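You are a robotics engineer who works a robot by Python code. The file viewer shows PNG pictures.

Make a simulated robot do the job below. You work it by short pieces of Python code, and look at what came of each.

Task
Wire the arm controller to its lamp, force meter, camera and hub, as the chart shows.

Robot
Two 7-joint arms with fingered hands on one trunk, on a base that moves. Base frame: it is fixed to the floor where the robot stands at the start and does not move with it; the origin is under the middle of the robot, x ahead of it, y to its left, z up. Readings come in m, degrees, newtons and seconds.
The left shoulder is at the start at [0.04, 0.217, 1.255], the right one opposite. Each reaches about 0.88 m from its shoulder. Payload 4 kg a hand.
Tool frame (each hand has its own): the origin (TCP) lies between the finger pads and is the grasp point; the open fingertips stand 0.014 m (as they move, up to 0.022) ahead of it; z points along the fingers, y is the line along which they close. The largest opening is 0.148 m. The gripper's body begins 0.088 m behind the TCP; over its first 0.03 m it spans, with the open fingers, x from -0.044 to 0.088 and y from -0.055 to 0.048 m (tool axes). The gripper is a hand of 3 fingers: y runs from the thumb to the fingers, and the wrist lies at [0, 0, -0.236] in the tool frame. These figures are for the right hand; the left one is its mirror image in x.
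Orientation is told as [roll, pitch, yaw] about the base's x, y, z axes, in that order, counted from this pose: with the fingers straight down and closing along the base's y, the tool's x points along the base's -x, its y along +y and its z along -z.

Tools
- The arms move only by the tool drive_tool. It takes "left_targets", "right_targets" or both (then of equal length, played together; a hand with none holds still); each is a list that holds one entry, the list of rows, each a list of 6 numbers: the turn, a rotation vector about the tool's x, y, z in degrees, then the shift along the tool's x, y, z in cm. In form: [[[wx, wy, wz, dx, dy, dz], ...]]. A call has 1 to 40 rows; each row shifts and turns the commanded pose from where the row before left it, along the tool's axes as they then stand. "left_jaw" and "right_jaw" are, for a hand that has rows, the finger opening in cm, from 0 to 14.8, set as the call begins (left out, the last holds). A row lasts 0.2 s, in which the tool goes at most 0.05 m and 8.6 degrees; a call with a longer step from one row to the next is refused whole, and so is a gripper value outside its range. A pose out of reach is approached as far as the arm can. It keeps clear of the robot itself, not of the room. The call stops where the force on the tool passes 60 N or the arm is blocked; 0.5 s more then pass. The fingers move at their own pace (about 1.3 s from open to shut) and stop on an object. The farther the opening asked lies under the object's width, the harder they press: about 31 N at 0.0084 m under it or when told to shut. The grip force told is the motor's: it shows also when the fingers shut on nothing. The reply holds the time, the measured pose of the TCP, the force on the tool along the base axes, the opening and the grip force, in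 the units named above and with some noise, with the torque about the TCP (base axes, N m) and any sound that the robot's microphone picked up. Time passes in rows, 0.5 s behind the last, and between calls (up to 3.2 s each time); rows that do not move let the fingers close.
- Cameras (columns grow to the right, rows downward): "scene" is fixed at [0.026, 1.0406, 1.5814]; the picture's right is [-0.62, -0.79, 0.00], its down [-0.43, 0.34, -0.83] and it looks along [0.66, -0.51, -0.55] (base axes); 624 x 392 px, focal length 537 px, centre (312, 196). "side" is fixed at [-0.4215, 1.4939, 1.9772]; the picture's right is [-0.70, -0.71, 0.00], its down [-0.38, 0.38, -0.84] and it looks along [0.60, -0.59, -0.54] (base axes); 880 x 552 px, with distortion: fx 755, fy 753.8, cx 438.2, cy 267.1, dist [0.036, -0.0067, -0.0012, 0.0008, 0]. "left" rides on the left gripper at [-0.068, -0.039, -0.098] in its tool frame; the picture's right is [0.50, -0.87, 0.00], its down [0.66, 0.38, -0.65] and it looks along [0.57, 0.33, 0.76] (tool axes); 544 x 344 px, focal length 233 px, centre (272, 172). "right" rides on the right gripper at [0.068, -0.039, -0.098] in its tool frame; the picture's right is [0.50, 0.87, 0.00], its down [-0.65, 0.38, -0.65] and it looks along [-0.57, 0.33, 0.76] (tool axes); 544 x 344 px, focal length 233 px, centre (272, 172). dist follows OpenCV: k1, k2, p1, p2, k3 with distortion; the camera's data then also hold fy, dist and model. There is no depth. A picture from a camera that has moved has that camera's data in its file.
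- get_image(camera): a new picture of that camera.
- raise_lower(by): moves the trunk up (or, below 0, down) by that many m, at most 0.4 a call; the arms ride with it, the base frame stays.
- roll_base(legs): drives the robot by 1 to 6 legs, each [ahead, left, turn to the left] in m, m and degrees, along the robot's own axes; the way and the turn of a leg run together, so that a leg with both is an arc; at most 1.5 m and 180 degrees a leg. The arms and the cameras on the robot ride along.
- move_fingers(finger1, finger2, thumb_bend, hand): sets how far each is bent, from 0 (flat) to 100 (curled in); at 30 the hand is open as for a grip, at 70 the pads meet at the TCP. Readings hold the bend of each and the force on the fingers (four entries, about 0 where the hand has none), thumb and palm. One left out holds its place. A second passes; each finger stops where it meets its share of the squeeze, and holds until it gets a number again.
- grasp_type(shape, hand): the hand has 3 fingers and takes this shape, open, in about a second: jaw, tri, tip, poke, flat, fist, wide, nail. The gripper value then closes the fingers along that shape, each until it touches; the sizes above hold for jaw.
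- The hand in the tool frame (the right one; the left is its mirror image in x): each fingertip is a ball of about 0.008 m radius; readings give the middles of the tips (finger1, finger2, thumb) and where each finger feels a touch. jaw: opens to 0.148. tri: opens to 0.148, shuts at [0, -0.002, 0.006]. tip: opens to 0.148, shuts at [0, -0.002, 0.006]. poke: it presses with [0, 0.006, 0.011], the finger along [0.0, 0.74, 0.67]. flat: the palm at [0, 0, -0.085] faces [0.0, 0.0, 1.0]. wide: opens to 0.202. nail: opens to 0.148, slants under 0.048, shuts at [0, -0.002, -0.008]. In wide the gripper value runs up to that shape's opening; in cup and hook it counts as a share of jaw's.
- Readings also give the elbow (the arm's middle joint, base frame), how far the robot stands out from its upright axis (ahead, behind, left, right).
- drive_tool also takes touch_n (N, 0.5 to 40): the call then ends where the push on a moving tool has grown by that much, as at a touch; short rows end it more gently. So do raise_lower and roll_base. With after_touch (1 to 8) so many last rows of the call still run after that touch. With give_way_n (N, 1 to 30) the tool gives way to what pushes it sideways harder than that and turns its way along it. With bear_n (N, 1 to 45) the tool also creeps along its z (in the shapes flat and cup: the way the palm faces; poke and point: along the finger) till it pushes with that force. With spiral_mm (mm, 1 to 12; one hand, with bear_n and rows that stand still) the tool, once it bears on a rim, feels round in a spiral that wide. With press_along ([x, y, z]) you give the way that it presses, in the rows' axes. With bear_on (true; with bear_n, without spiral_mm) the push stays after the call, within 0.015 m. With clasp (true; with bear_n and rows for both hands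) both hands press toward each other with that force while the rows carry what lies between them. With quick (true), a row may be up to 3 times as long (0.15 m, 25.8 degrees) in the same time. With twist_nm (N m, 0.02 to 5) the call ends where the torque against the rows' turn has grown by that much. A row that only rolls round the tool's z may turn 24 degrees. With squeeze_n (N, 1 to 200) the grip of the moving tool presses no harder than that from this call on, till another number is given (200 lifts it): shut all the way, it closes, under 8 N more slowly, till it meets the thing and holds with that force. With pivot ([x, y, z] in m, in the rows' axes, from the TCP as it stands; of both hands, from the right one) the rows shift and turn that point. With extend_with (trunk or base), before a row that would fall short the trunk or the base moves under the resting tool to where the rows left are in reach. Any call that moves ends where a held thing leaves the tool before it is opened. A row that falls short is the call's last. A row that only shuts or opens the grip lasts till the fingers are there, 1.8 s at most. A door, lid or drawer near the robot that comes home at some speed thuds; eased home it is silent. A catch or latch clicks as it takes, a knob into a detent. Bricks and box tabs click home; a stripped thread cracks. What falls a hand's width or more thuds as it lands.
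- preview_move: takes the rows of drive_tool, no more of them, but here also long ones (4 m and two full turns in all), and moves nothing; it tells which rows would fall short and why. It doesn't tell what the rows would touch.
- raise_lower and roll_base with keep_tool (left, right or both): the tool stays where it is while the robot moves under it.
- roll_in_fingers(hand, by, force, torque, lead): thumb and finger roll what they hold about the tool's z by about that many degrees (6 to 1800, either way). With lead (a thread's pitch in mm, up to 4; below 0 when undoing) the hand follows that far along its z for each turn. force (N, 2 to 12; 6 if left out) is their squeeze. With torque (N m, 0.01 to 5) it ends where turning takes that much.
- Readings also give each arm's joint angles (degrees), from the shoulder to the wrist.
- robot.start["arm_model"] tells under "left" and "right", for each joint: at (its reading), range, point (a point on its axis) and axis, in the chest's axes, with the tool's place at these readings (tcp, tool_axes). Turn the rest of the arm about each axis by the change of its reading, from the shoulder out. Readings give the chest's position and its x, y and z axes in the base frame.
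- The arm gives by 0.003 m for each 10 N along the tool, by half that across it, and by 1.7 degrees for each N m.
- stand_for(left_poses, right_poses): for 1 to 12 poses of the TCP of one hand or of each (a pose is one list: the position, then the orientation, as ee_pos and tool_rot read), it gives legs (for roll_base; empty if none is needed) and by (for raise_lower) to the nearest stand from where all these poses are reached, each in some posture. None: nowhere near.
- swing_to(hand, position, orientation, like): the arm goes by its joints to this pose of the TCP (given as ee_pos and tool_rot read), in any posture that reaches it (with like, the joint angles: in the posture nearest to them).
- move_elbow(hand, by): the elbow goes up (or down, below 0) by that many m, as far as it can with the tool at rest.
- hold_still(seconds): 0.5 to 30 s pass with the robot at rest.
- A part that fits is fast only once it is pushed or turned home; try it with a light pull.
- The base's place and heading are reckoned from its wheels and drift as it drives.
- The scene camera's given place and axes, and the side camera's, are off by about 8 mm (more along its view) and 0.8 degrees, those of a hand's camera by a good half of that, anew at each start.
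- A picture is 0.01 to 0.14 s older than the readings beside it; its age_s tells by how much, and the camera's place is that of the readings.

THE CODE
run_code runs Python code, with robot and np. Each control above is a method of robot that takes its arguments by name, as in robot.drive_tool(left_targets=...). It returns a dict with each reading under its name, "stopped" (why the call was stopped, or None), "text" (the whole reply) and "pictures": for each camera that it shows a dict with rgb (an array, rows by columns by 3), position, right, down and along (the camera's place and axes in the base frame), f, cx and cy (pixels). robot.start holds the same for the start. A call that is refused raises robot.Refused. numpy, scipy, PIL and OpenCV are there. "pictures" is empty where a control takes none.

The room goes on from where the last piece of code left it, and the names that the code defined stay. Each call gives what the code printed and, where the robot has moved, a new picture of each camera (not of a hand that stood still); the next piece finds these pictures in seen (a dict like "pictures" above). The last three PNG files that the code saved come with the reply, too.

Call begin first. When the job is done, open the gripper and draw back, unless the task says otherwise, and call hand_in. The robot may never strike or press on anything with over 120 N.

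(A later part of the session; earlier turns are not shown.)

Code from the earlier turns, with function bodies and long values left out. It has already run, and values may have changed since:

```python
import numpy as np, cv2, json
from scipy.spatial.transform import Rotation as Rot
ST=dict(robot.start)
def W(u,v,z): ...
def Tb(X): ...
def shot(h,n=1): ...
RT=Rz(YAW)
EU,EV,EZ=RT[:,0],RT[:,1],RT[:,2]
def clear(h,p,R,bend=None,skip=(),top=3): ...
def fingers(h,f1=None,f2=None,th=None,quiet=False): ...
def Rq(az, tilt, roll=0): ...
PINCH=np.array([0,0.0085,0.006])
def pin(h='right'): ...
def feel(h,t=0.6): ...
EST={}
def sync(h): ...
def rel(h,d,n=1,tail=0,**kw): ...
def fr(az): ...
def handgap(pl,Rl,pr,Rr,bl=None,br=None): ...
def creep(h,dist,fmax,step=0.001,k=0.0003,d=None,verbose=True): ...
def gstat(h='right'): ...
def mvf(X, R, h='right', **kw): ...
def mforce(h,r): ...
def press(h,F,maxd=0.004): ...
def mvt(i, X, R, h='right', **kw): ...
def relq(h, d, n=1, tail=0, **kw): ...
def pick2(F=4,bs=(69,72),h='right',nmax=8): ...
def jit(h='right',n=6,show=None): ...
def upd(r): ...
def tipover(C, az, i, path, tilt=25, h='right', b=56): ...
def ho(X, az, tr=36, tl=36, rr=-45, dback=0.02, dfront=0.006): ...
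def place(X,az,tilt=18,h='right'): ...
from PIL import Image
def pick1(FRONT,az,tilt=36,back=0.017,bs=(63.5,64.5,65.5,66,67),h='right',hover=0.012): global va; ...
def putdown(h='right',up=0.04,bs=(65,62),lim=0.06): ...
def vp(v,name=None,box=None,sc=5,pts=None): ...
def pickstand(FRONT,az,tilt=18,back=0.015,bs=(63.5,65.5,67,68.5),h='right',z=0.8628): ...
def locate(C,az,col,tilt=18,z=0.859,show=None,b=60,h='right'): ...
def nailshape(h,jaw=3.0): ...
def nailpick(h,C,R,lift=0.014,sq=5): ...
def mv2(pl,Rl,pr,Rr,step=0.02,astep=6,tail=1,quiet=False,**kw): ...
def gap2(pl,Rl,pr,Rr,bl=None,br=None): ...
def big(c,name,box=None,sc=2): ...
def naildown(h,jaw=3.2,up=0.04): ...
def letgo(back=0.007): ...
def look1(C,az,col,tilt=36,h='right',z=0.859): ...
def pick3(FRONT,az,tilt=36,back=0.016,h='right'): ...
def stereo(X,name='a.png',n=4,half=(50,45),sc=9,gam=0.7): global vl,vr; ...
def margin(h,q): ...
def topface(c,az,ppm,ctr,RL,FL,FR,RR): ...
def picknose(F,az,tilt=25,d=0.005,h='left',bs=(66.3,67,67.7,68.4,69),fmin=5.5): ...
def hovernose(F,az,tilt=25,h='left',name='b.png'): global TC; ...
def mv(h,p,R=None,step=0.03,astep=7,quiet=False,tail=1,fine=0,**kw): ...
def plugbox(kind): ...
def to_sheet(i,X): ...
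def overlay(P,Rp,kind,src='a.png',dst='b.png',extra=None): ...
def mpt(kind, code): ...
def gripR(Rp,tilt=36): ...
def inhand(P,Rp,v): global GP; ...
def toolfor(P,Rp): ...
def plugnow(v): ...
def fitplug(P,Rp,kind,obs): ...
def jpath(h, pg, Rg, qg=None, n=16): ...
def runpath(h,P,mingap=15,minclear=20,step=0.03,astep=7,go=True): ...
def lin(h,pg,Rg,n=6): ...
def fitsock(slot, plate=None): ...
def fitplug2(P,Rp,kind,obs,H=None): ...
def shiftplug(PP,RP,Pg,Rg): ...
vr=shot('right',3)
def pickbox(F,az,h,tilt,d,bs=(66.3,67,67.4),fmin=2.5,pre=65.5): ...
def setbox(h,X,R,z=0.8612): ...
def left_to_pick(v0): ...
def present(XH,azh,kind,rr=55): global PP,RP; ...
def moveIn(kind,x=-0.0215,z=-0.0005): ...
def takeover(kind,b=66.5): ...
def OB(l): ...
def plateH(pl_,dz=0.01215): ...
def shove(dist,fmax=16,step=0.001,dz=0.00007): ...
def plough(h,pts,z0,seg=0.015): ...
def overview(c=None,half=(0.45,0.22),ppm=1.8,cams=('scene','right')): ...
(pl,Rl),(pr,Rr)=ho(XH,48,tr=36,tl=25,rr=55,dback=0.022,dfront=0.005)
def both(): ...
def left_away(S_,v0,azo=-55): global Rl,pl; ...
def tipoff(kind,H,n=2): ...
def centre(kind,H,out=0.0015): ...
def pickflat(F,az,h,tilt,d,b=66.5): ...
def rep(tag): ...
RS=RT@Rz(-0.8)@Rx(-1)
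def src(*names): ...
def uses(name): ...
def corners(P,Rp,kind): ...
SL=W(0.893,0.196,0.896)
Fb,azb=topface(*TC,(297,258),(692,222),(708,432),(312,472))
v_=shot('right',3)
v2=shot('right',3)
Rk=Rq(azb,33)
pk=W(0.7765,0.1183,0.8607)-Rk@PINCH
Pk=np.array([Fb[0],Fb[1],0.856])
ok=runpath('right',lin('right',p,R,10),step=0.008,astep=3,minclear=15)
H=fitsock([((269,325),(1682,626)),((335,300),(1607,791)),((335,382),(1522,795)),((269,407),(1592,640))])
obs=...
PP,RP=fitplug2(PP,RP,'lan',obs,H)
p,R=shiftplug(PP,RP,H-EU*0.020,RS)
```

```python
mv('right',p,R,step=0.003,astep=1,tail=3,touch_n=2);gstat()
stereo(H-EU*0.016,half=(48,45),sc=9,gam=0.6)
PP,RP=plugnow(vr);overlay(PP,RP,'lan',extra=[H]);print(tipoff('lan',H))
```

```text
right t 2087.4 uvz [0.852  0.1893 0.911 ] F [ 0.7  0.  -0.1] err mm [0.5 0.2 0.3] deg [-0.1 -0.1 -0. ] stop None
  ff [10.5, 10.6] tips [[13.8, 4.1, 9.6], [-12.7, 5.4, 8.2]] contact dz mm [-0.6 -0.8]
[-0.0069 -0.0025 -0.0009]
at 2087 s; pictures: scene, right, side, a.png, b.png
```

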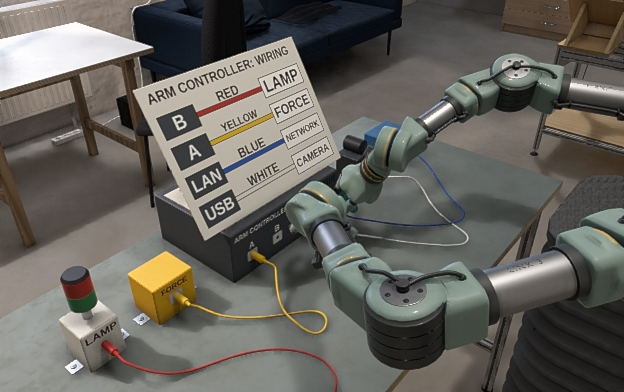

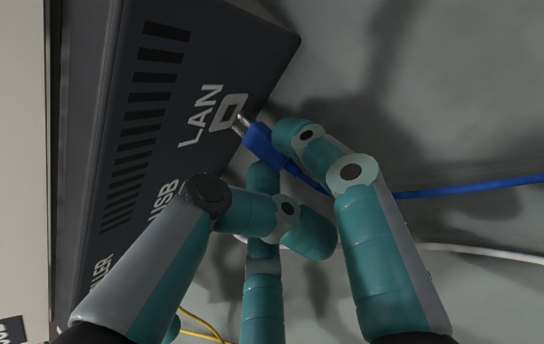

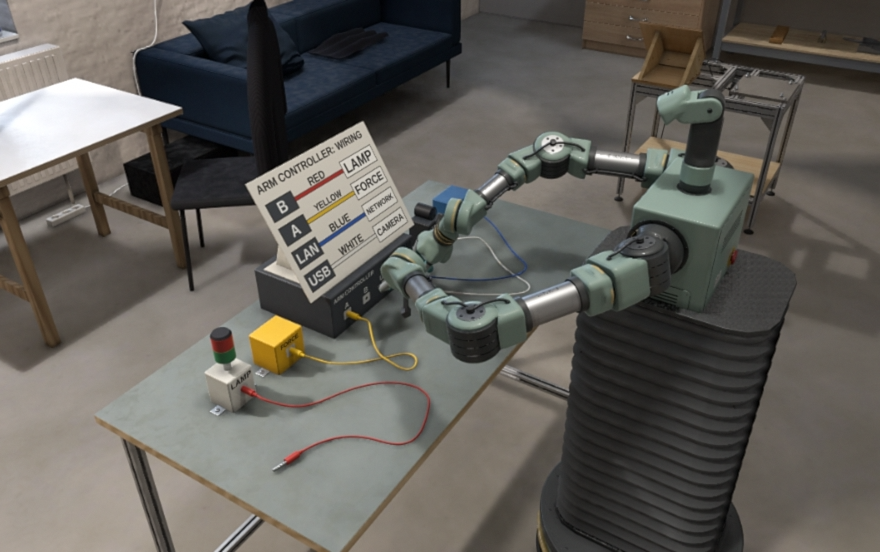

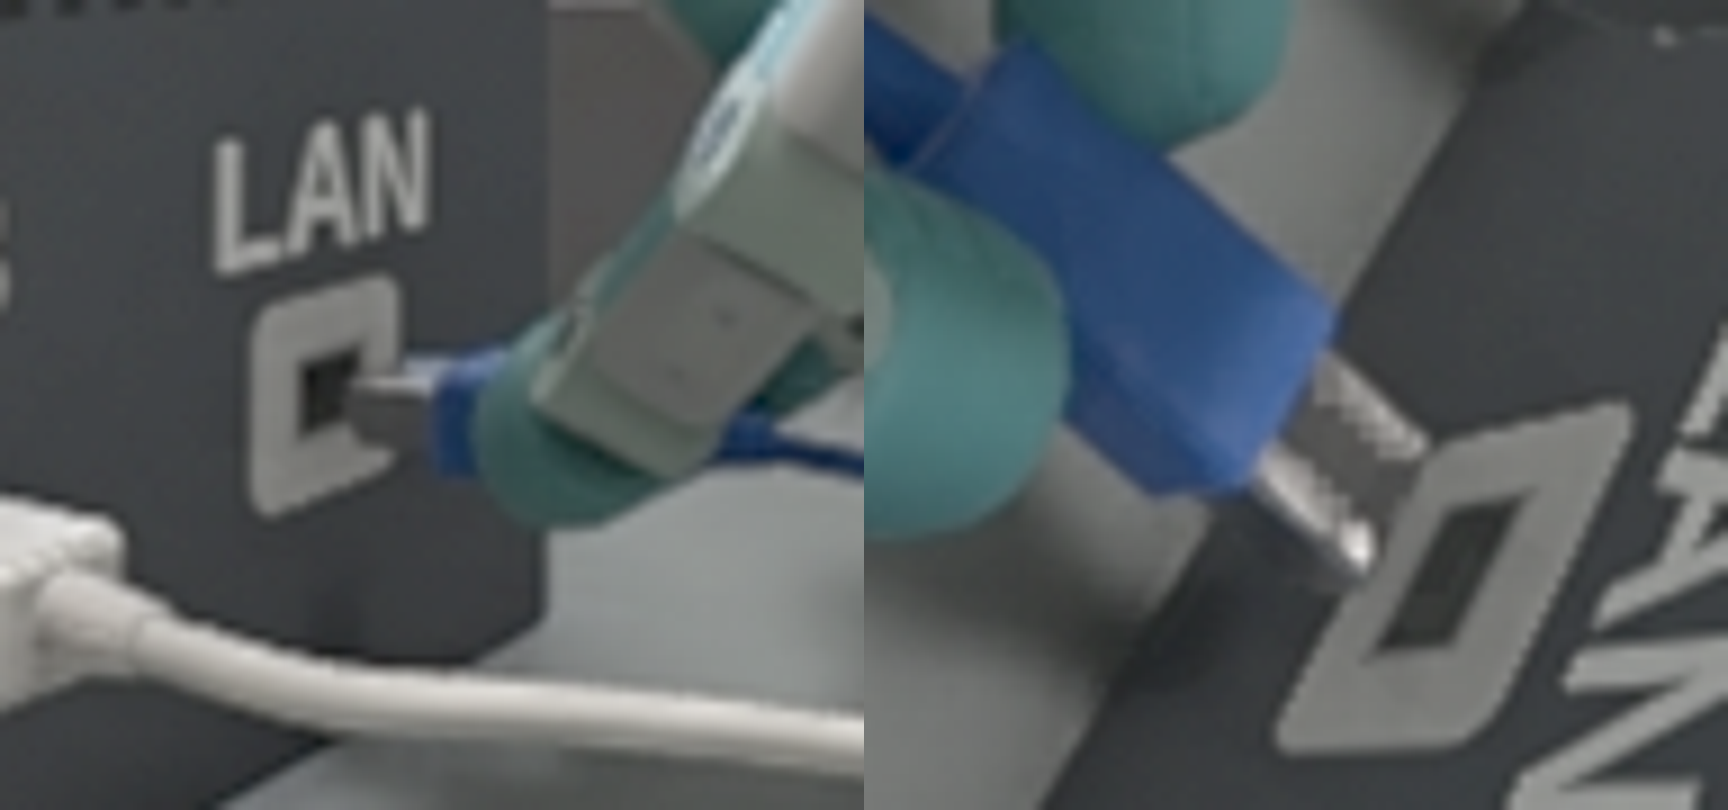

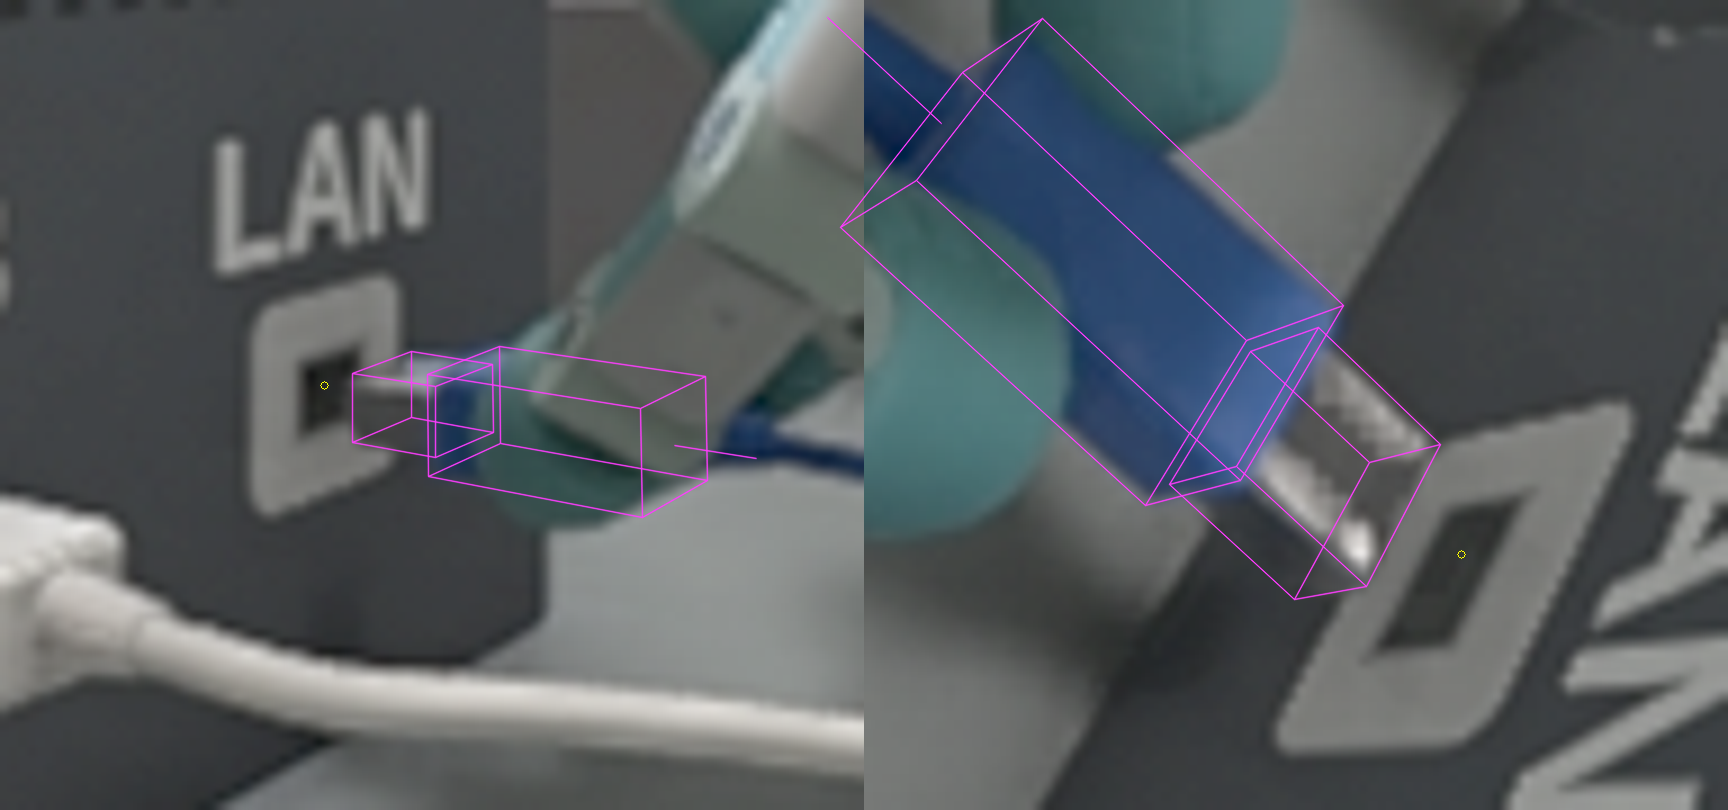

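```python
H=fitsock([((298,363),(1537,485)),((360,340),(1457,647)),((360,415),(1368,660)),((298,440),(1443,507))])
obs=OB([('f++',(435,380)),('f+-',(435,476)),('f-+',(500,350)),('t++',(357,385)),('t+-',(355,447)),('f++',(1338,312)),('f-+',(1238,487)),('f--',(1153,497)),('t++',(1428,440)),('t-+',(1360,560)),('r++',(1027,33)),('r-+',(912,172))])
PP,RP=fitplug2(PP,RP,'lan',obs,H);inhand(PP,RP,vr)
p,R=shiftplug(PP,RP,H-EU*0.0155,RS)
print(np.degrees(Rot.from_matrix(R@EST['right'][1].T).as_rotvec()).round(1),Tb(p-EST['right'][0]))
mv('right',p,R,step=0.002,astep=1,tail=3,touch_n=2);gstat()
stereo(H-EU*0.014,half=(48,45),sc=9,gam=0.6)
PP,RP=plugnow(vr);overlay(PP,RP,'lan',extra=[H]);print(tipoff('lan',H))
```

```text
slot [0.8937 0.1893 0.8968] w 13.2 h 9.4 epi [0.17 0.14 0.12 0.  ]
epi mm -0.4 scale 1.016 res px [-0.5  0.3 -0.6  0.4 -0.   0.3  0.5 -0.6  0.7 -0.4 -0.1 -0.7  0.2 -1.3 -0.3  0.9 -0.1 -0.6 -0.4  1.2  0.6 -0.7  0.1  1.2]
plug roll,pitch,yaw [-2.2 -1.7 -0.7] tip-slot mm [-6.8 -1.1 -0.3]
plug in nominal grip frame: pinch at mm [-25.7  -0.1   5.7] turn deg [-0.7 -3.2  0.3]
[ 0.8  2.  -0.1] [0.0038 0.0007 0.0013]
right t 2088.8 uvz [0.8544 0.1903 0.9131] F [ 0.2 -0.1  0.3] err mm [-1.1  0.5  1. ] deg [-0.3 -0.1  0.1] stop None
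  ff [10.5, 10.5] tips [[13.8, 4.1, 9.6], [-12.7, 5.4, 8.2]] contact dz mm [-0.1 -1.7]
[-0.0055 -0.0002  0.0019]
at 2089 s; pictures: scene, side, a.png, b.png
```

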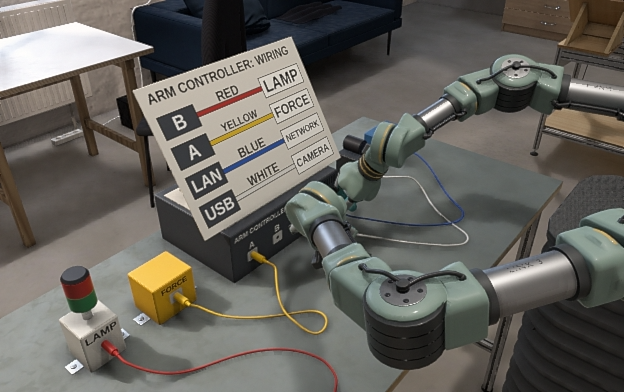

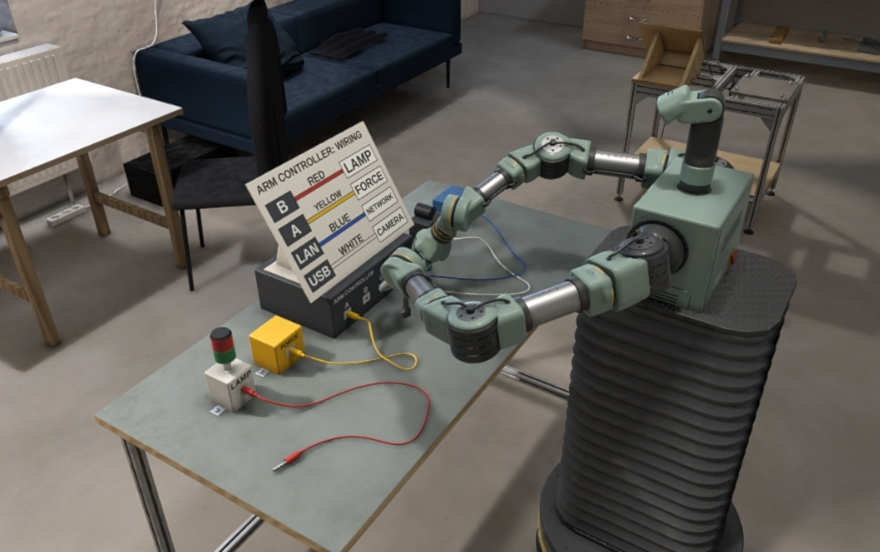

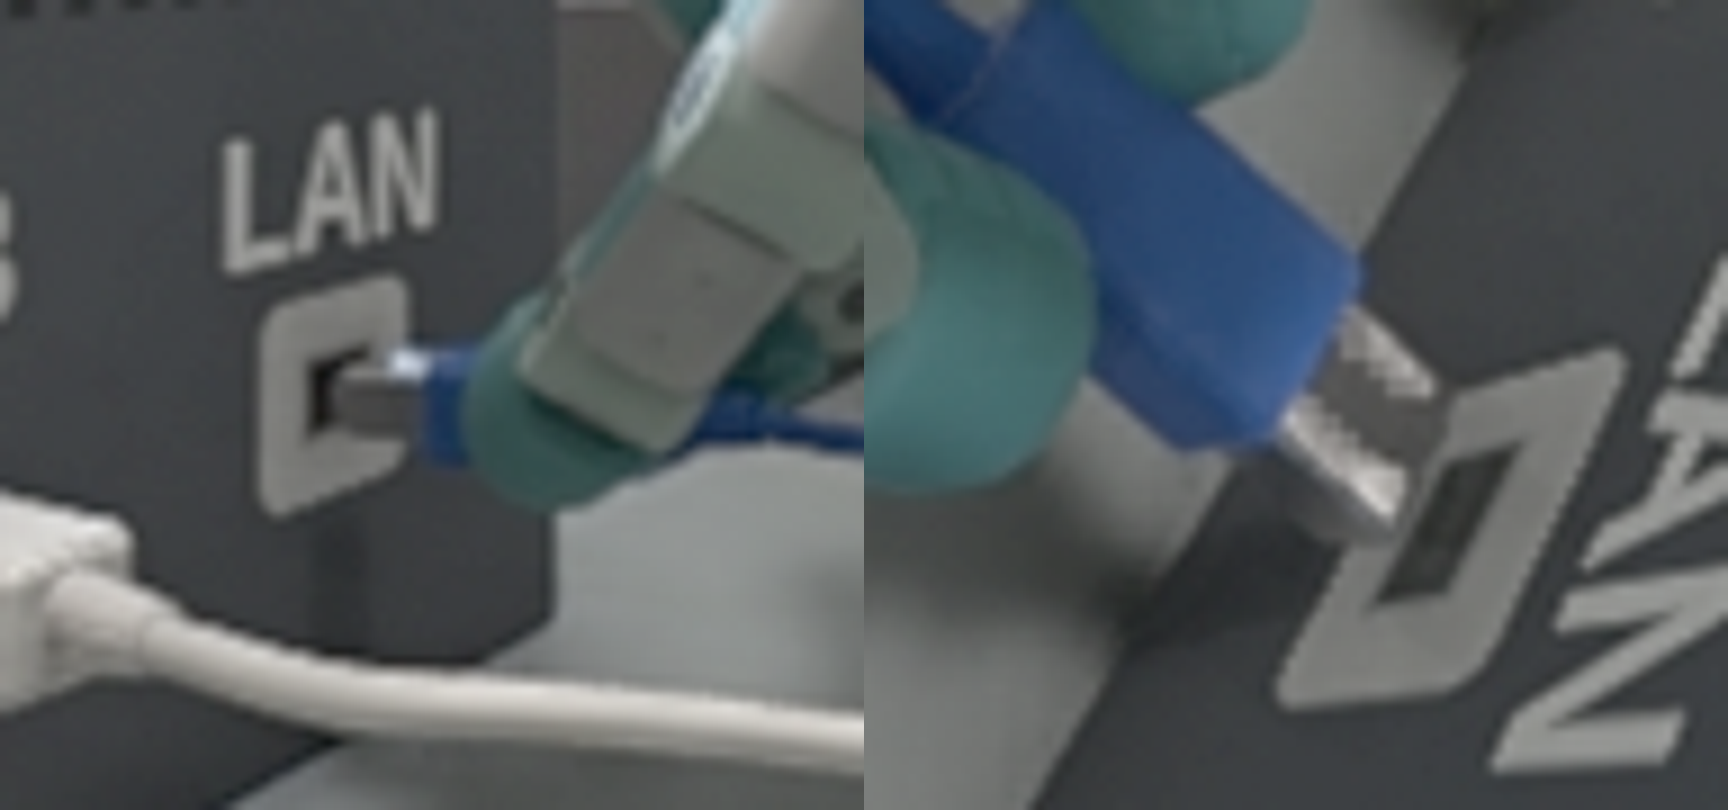

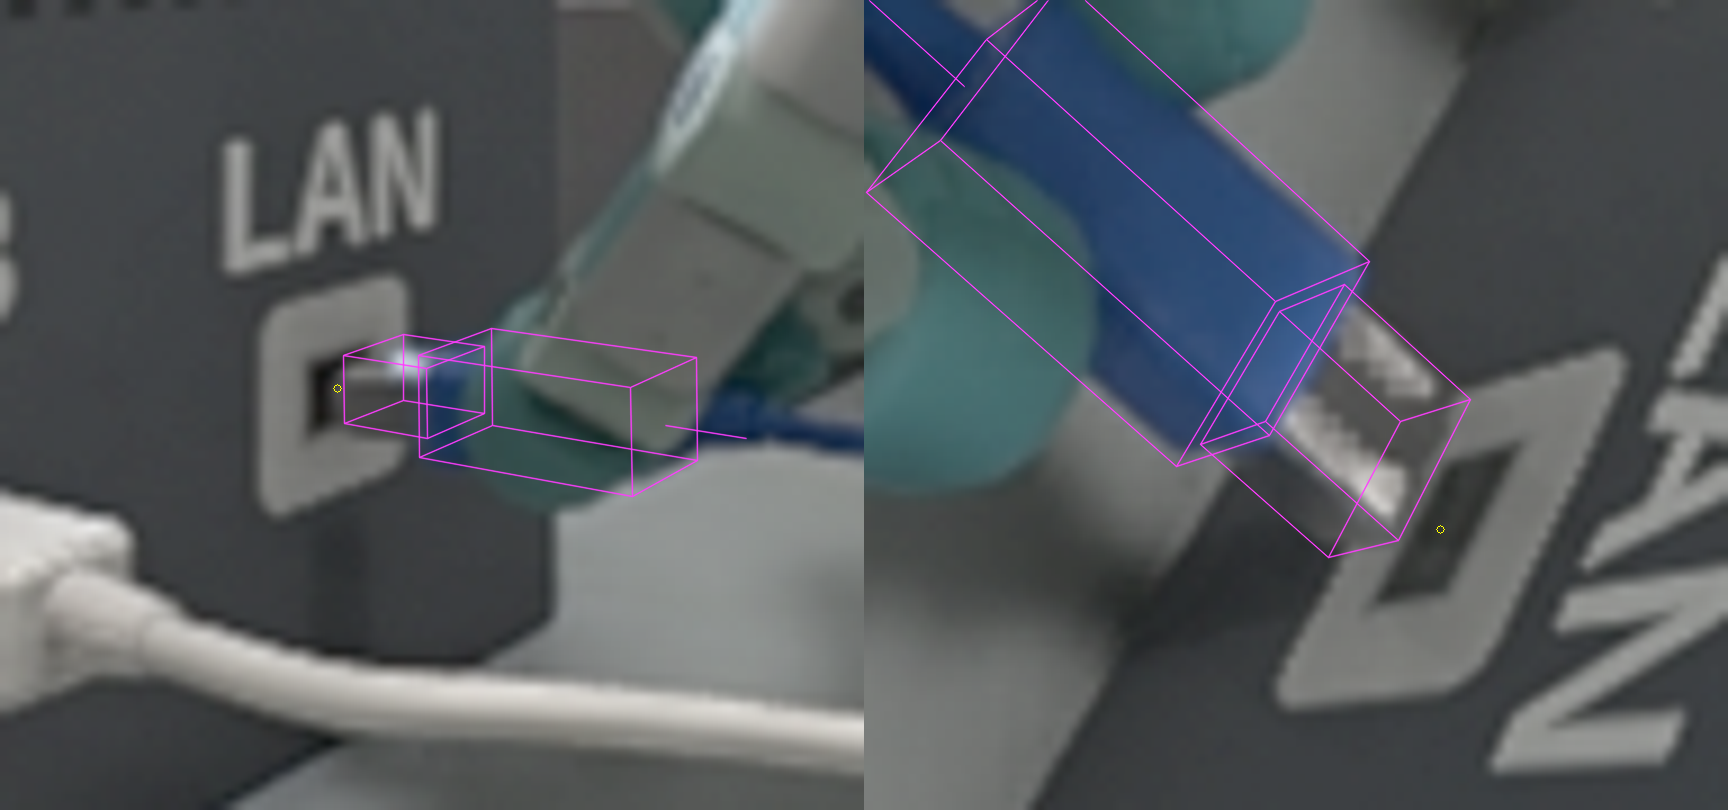

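```python
H2=fitsock([((308,363),(1530,433)),((370,340),(1450,592)),((370,415),(1368,607)),((308,440),(1440,458))])
obs=OB([('f++',(425,368)),('f+-',(425,464)),('t++',(341,372)),('t+-',(339,433)),('f++',(1364,267)),('f-+',(1265,440)),('f--',(1180,452)),('t++',(1452,395)),('t-+',(1390,520)),('r-+',(940,128))])
PP,RP=fitplug2(PP,RP,'lan',obs,H2)
overlay(PP,RP,'lan',extra=[H2])
```

```text
slot [0.8935 0.1898 0.8971] w 13.0 h 9.3 epi [0.44 0.33 0.31 0.01]
epi mm -0.4 scale 1.030 res px [-0.9 -0.2 -0.8  0.3  0.8 -0.4  1.   0.2  0.3 -0.7  0.2 -1.  -0.4  0.6  0.4 -0.5 -0.8  0.8  0.3  0.7]
plug roll,pitch,yaw [-0.2  0.9 -0.9] tip-slot mm [-4.8 -0.   0.3]
at 2089 s; pictures: b.png
```

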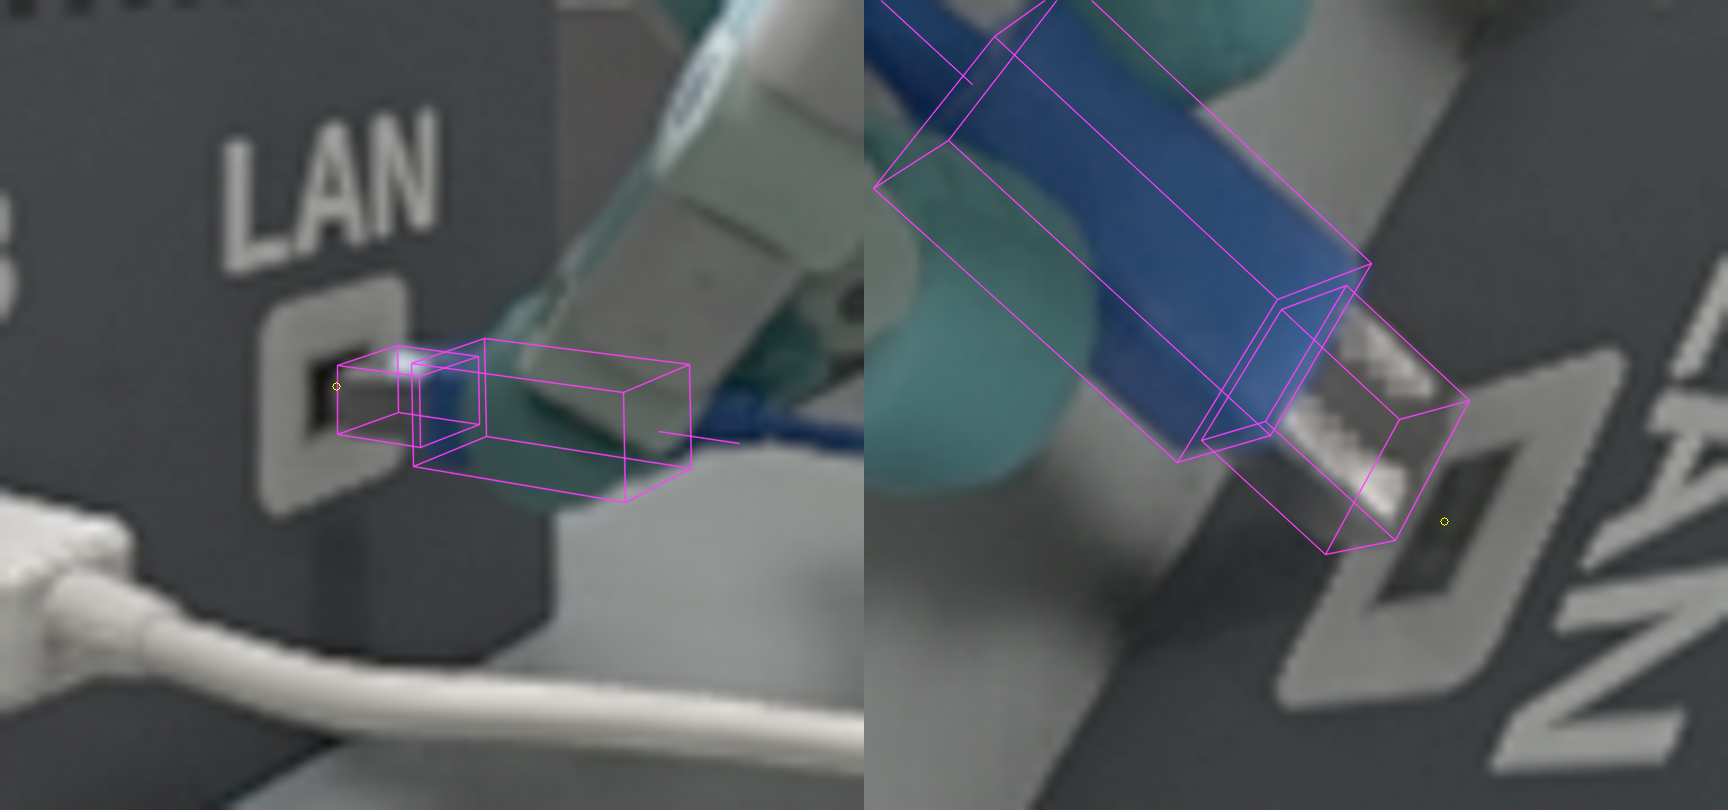

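```python
H=(H+H2)/2;inhand(PP,RP,vr)
log=creep('right',0.022,8.5,k=0.00015)
stereo(H-EU*0.012,half=(48,45),sc=9,gam=0.6);print(tipoff('lan',H))
```

```text
plug in nominal grip frame: pinch at mm [-26.2  -0.9   6.3] turn deg [ 0.2 -2.3  0.1]
1.0 [ 0.  -0.3 -0. ] [10.7, 10.4] [0.6 4.8 8.9]  
2.0 [0.2 0.2 0.1] [10.6, 10.5] [0.6 4.8 8.9]  
3.0 [-0.3 -0.2  0.3] [10.7, 10.4] [0.6 4.8 8.9]  
4.0 [-0.4  0.1 -0.1] [10.5, 10.4] [0.6 4.8 8.9]  
5.0 [ 0.4  0.  -0. ] [10.6, 10.5] [0.6 4.8 8.9]  
6.0 [-0.  -0.3 -0.2] [10.7, 10.5] [0.6 4.8 8.9]  
7.0 [-1.  -0.   0.1] [10.7, 10.7] [0.6 4.8 8.9]  
8.0 [-1.8 -0.2  0.1] [10.9, 10.6] [0.6 4.8 8.9]  
9.0 [-2.9 -0.4  0.3] [11.0, 10.8] [1.1 4.8 9. ]  
10.0 [-4.8 -0.6  0.7] [11.1, 10.8] [1.6 5.2 9.6]  
11.0 [-5.2 -1.3  0.8] [11.4, 10.6] [ 2.3  5.6 10.1]  
12.0 [-5.9 -1.2  0.6] [11.6, 10.8] [ 2.3  5.6 10.1]  
13.0 [-4.4 -0.7  0.4] [11.3, 10.7] [ 2.3  5.6 10.1]  
14.0 [-4.8 -0.5  0.1] [11.0, 10.9] [ 2.3  5.6 10.1]  
15.0 [-6.3 -0.5  0.8] [11.3, 11.0] [2.6 5.5 9.9]  
16.0 [-8.  -1.   1.1] [11.6, 11.2] [1.8 6.8 9.8]  
17.0 [-8.2 -2.1  1.3] [11.8, 10.8] [ 2.5  6.6 10. ]  
18.0 [-8.  -0.9  0.8] [11.3, 11.2] [ 2.5  6.6 10. ]  
19.0 [-9.5 -1.   1.2] [11.4, 11.4] [ 2.1  8.  10.5]  
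[ 0.0126 -0.0003  0.0007]
at 2107 s; pictures: scene, right, side, a.png
```

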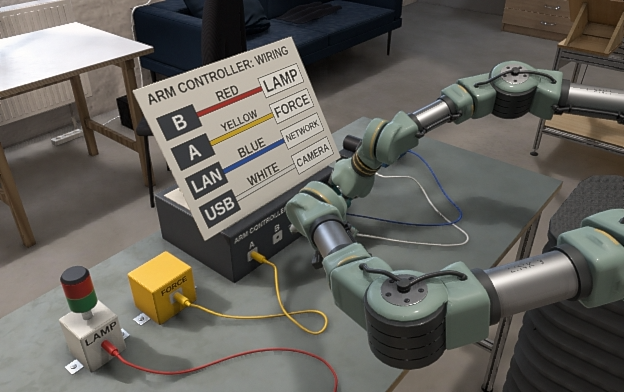

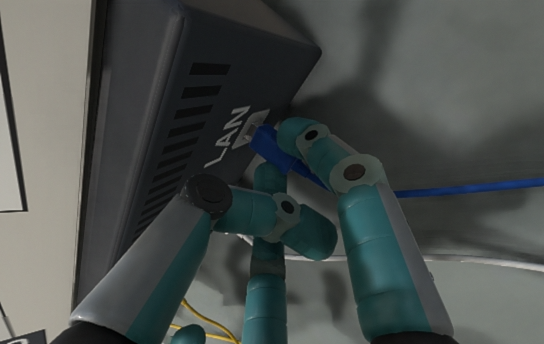

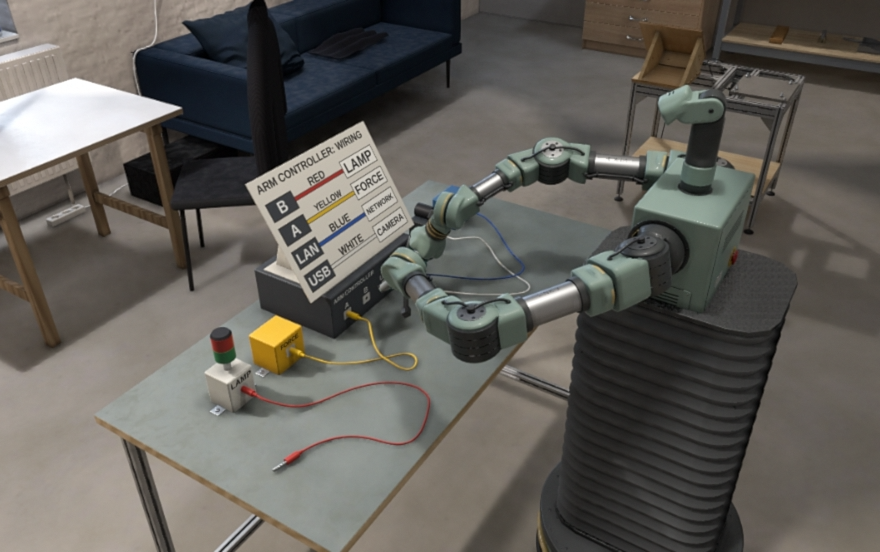

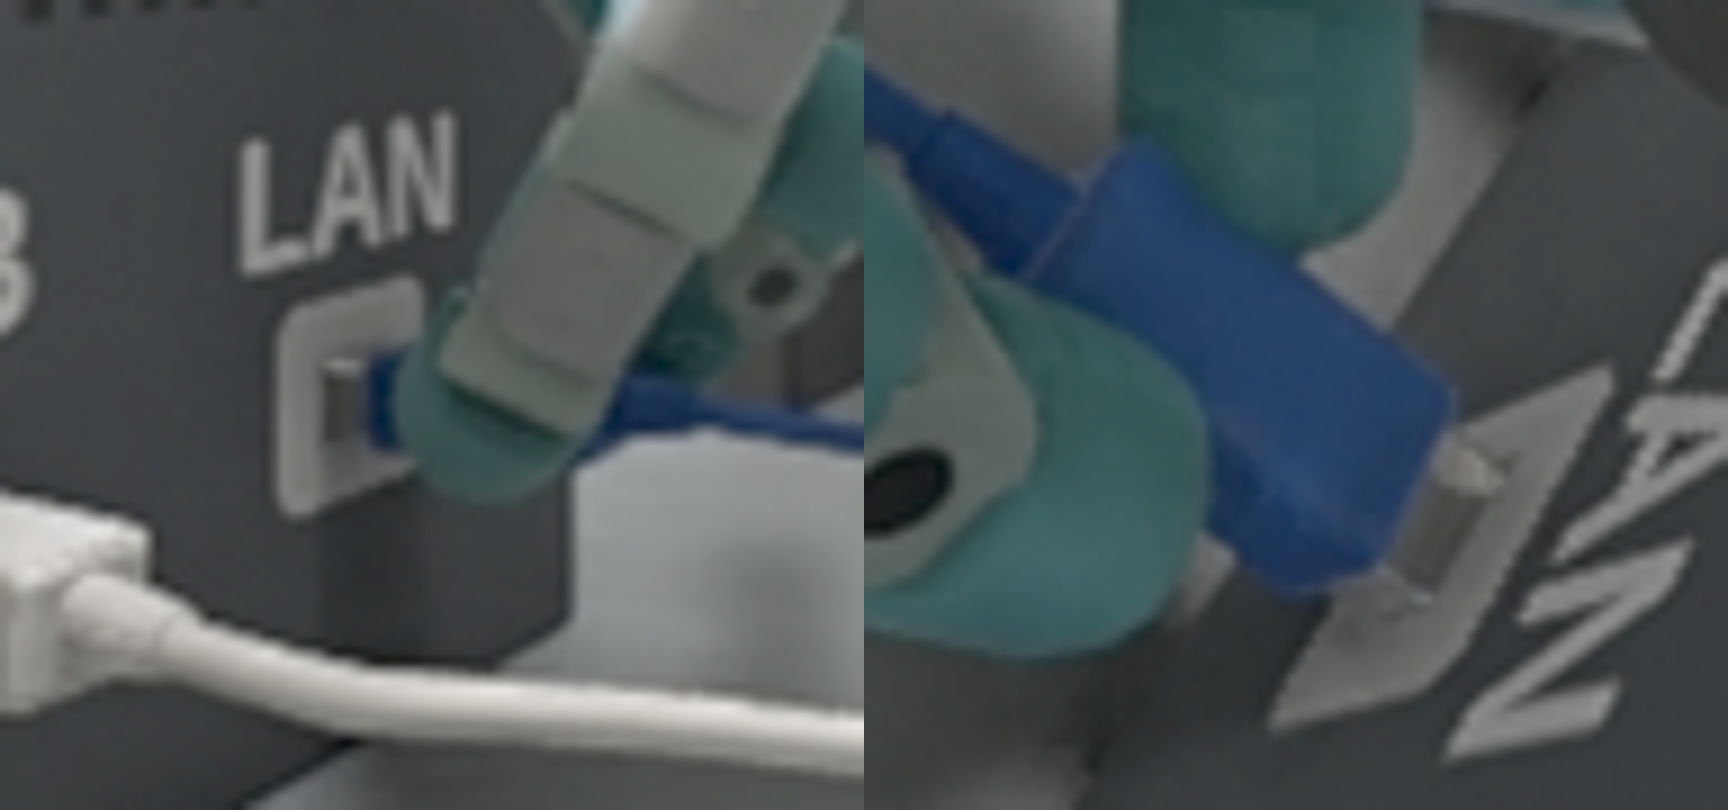

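```python
obs=OB([('f++',(368,358)),('f+-',(368,452)),('f++',(1458,392)),('f-+',(1372,575)),('f--',(1287,597)),('r++',(1140,133)),('r-+',(1035,280))])
PP,RP=fitplug2(H-EU*0.005,RS,'lan',obs,H);inhand(PP,RP,vr)
overlay(PP,RP,'lan',extra=[H])
```

```text
epi mm -1.7 scale 1.009 res px [-0.1  0.   0.1 -0.   0.2  0.2 -0.1 -1.2 -0.4  0.6  0.6 -0.4 -0.3  0.8]
plug roll,pitch,yaw [-3.3 -0.   1.8] tip-slot mm [ 7.8 -1.6  1. ]
plug in nominal grip frame: pinch at mm [-21.2   1.8   7. ] turn deg [-3.  -3.7  2.7]
at 2107 s; pictures: b.png
```

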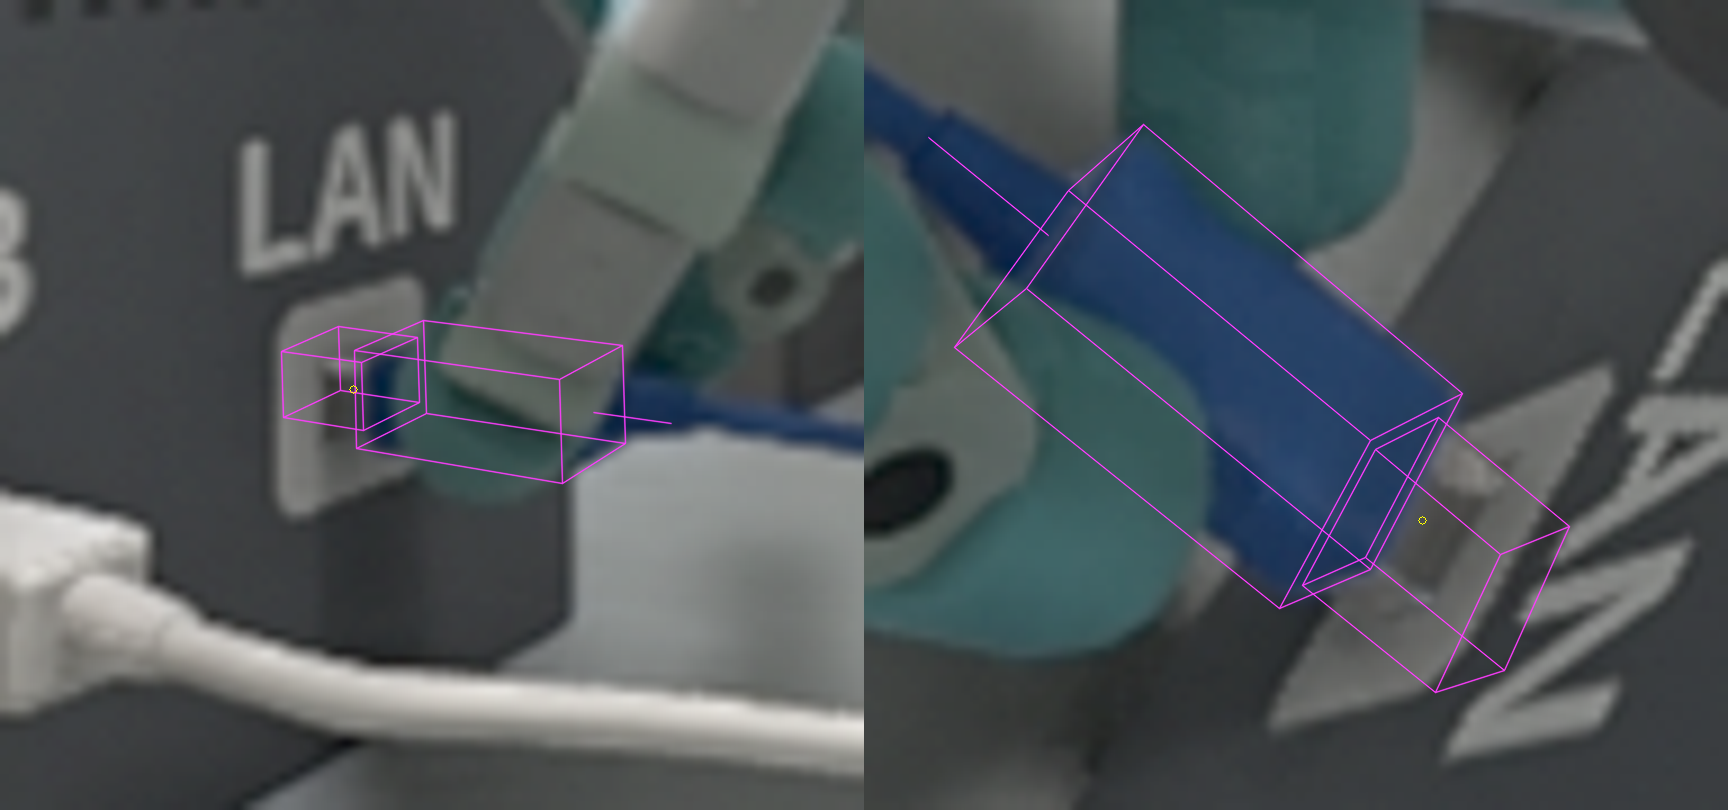

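```python
for i in range(16):
    r=rel('right',-EU*0.0012,1,tail=3);f=Tb(r['right_mean force']);print(i,f.round(1),ST['right_finger forces'][:2])
    if f[0]>-1.5: break
r=rel('right',EU*0.002,2,tail=3);print(Tb(r['right_mean force']).round(1))
fingers('right',61,61)
Rg=Rq(-0.8,36,-1);turn=np.degrees(np.linalg.norm(Rot.from_matrix(Rg@EST['right'][1].T).as_rotvec()));print('turn',turn,clear('right',H-EU*0.046-Rg@PINCH,Rg))
if turn<10:
    mvf(H-EU*0.046-[0,0,0.002],Rg,'right',step=0.003,astep=1,tail=2,touch_n=2)
stereo(H-EU*0.025,half=(48,45),sc=9,gam=0.6)
p,R=vr['tool'];print('pinch-H',Tb(p+R@PINCH-H))
```

```text
0 [-7.1 -0.5  0.8] [10.9, 11.0]
1 [-5.9 -0.5  1.1] [10.2, 10.7]
2 [-3.8 -0.  -0.7] [10.0, 10.4]
3 [-2.2  0.8 -1. ] [9.5, 10.8]
4 [-1.8  0.9 -1.6] [9.7, 10.5]
5 [-0.2  1.1 -1.5] [9.4, 10.6]
[-2.7  0.4 -1.5]
right bend [61.0, 61.0, 100.0] ff [0.0, 0.1, 0.0, 0.0, 0.1, 0.0] tips [[20.3, 11.5, 6.5], [-21.5, 12.1, 5.6], [0.0, 28.0, -38.4]] F [-0.5, -0.4, -0.3] None
turn 3.4557772714280413 [('plugU/f2', 25.6), ('ctrl/th', 34.8), ('table/f2', 35.3)]
right t 2116.5 uvz [0.8508 0.1905 0.9045] F [-0.2 -0.3 -0.9] err mm [-0.2  0.9 -0.3] deg [-0.  -0.2 -0.2] stop None
pinch-H [-0.0459  0.0011 -0.0028]
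at 2117 s; pictures: scene, right, side, a.png
```

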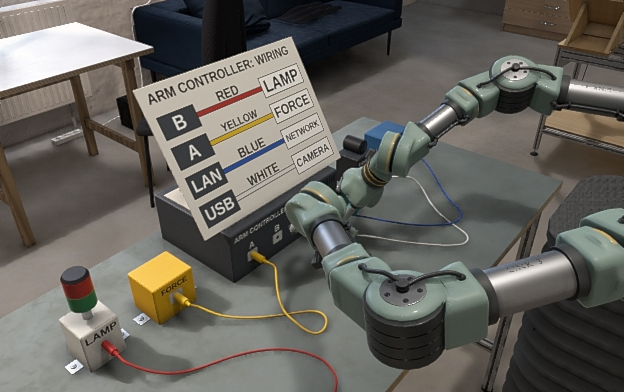

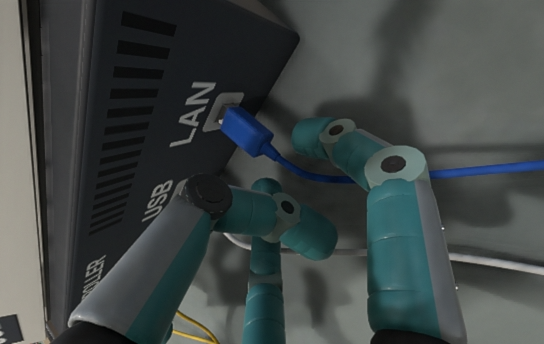

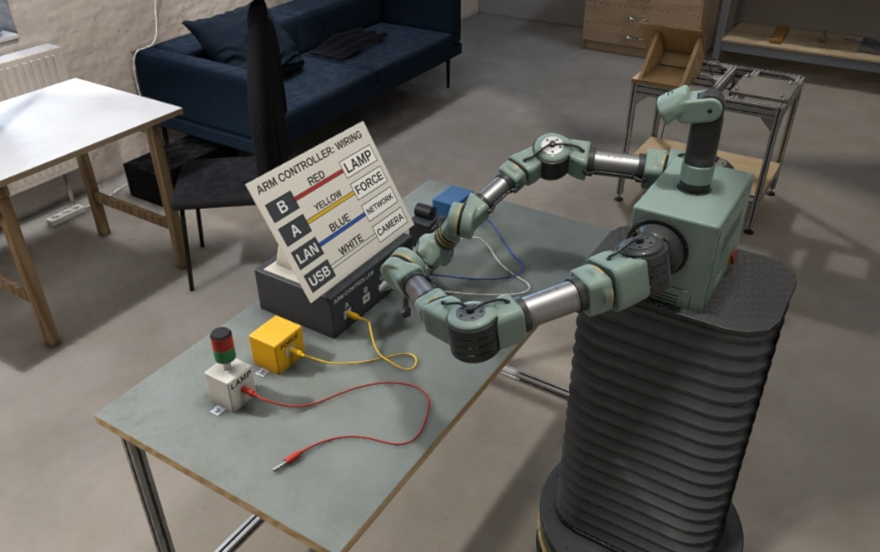

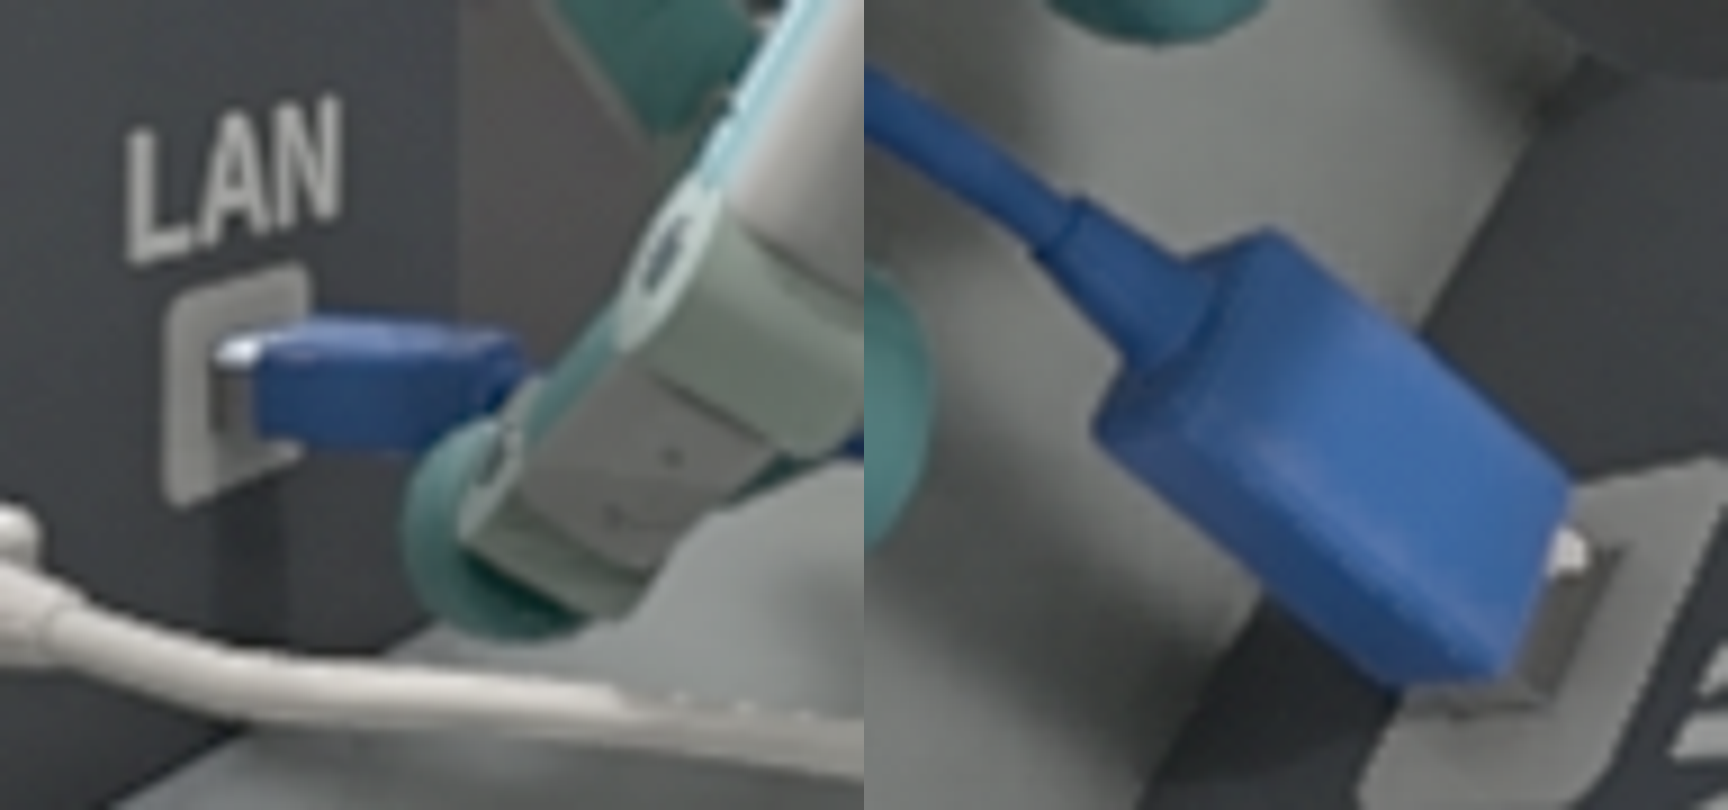

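```python
obs=OB([('f++',(255,345)),('f+-',(257,440)),('f-+',(315,315)),('r++',(455,358)),('r-+',(520,330)),('f++',(1580,490)),('f-+',(1500,672)),('f--',(1388,688)),('r++',(1275,225)),('r-+',(1180,418)),('r--',(1090,432))])
PP,RP=fitplug2(H-EU*0.005,RS,'lan',obs,H)
overlay(PP,RP,'lan',extra=[H])
p,R=vr['tool'];print('pinch in plug frame mm',(RP.T@(p+R@PINCH-PP)*1000).round(1))
```

```text
epi mm 1.7 scale 0.999 res px [-0.3 -0.4 -0.3 -0.3  0.1  0.2  0.8  0.2 -0.3  0.4 -0.5 -0.4 -0.   0.6 -0.  -0.3  0.7  0.1  0.3 -0.7 -0.5  0.7]
plug roll,pitch,yaw [-0.3  1.7  4.2] tip-slot mm [ 5.9  1.2 -0.7]
pinch in plug frame mm [-39.6   3.8  -3.6]
at 2117 s; pictures: b.png
```

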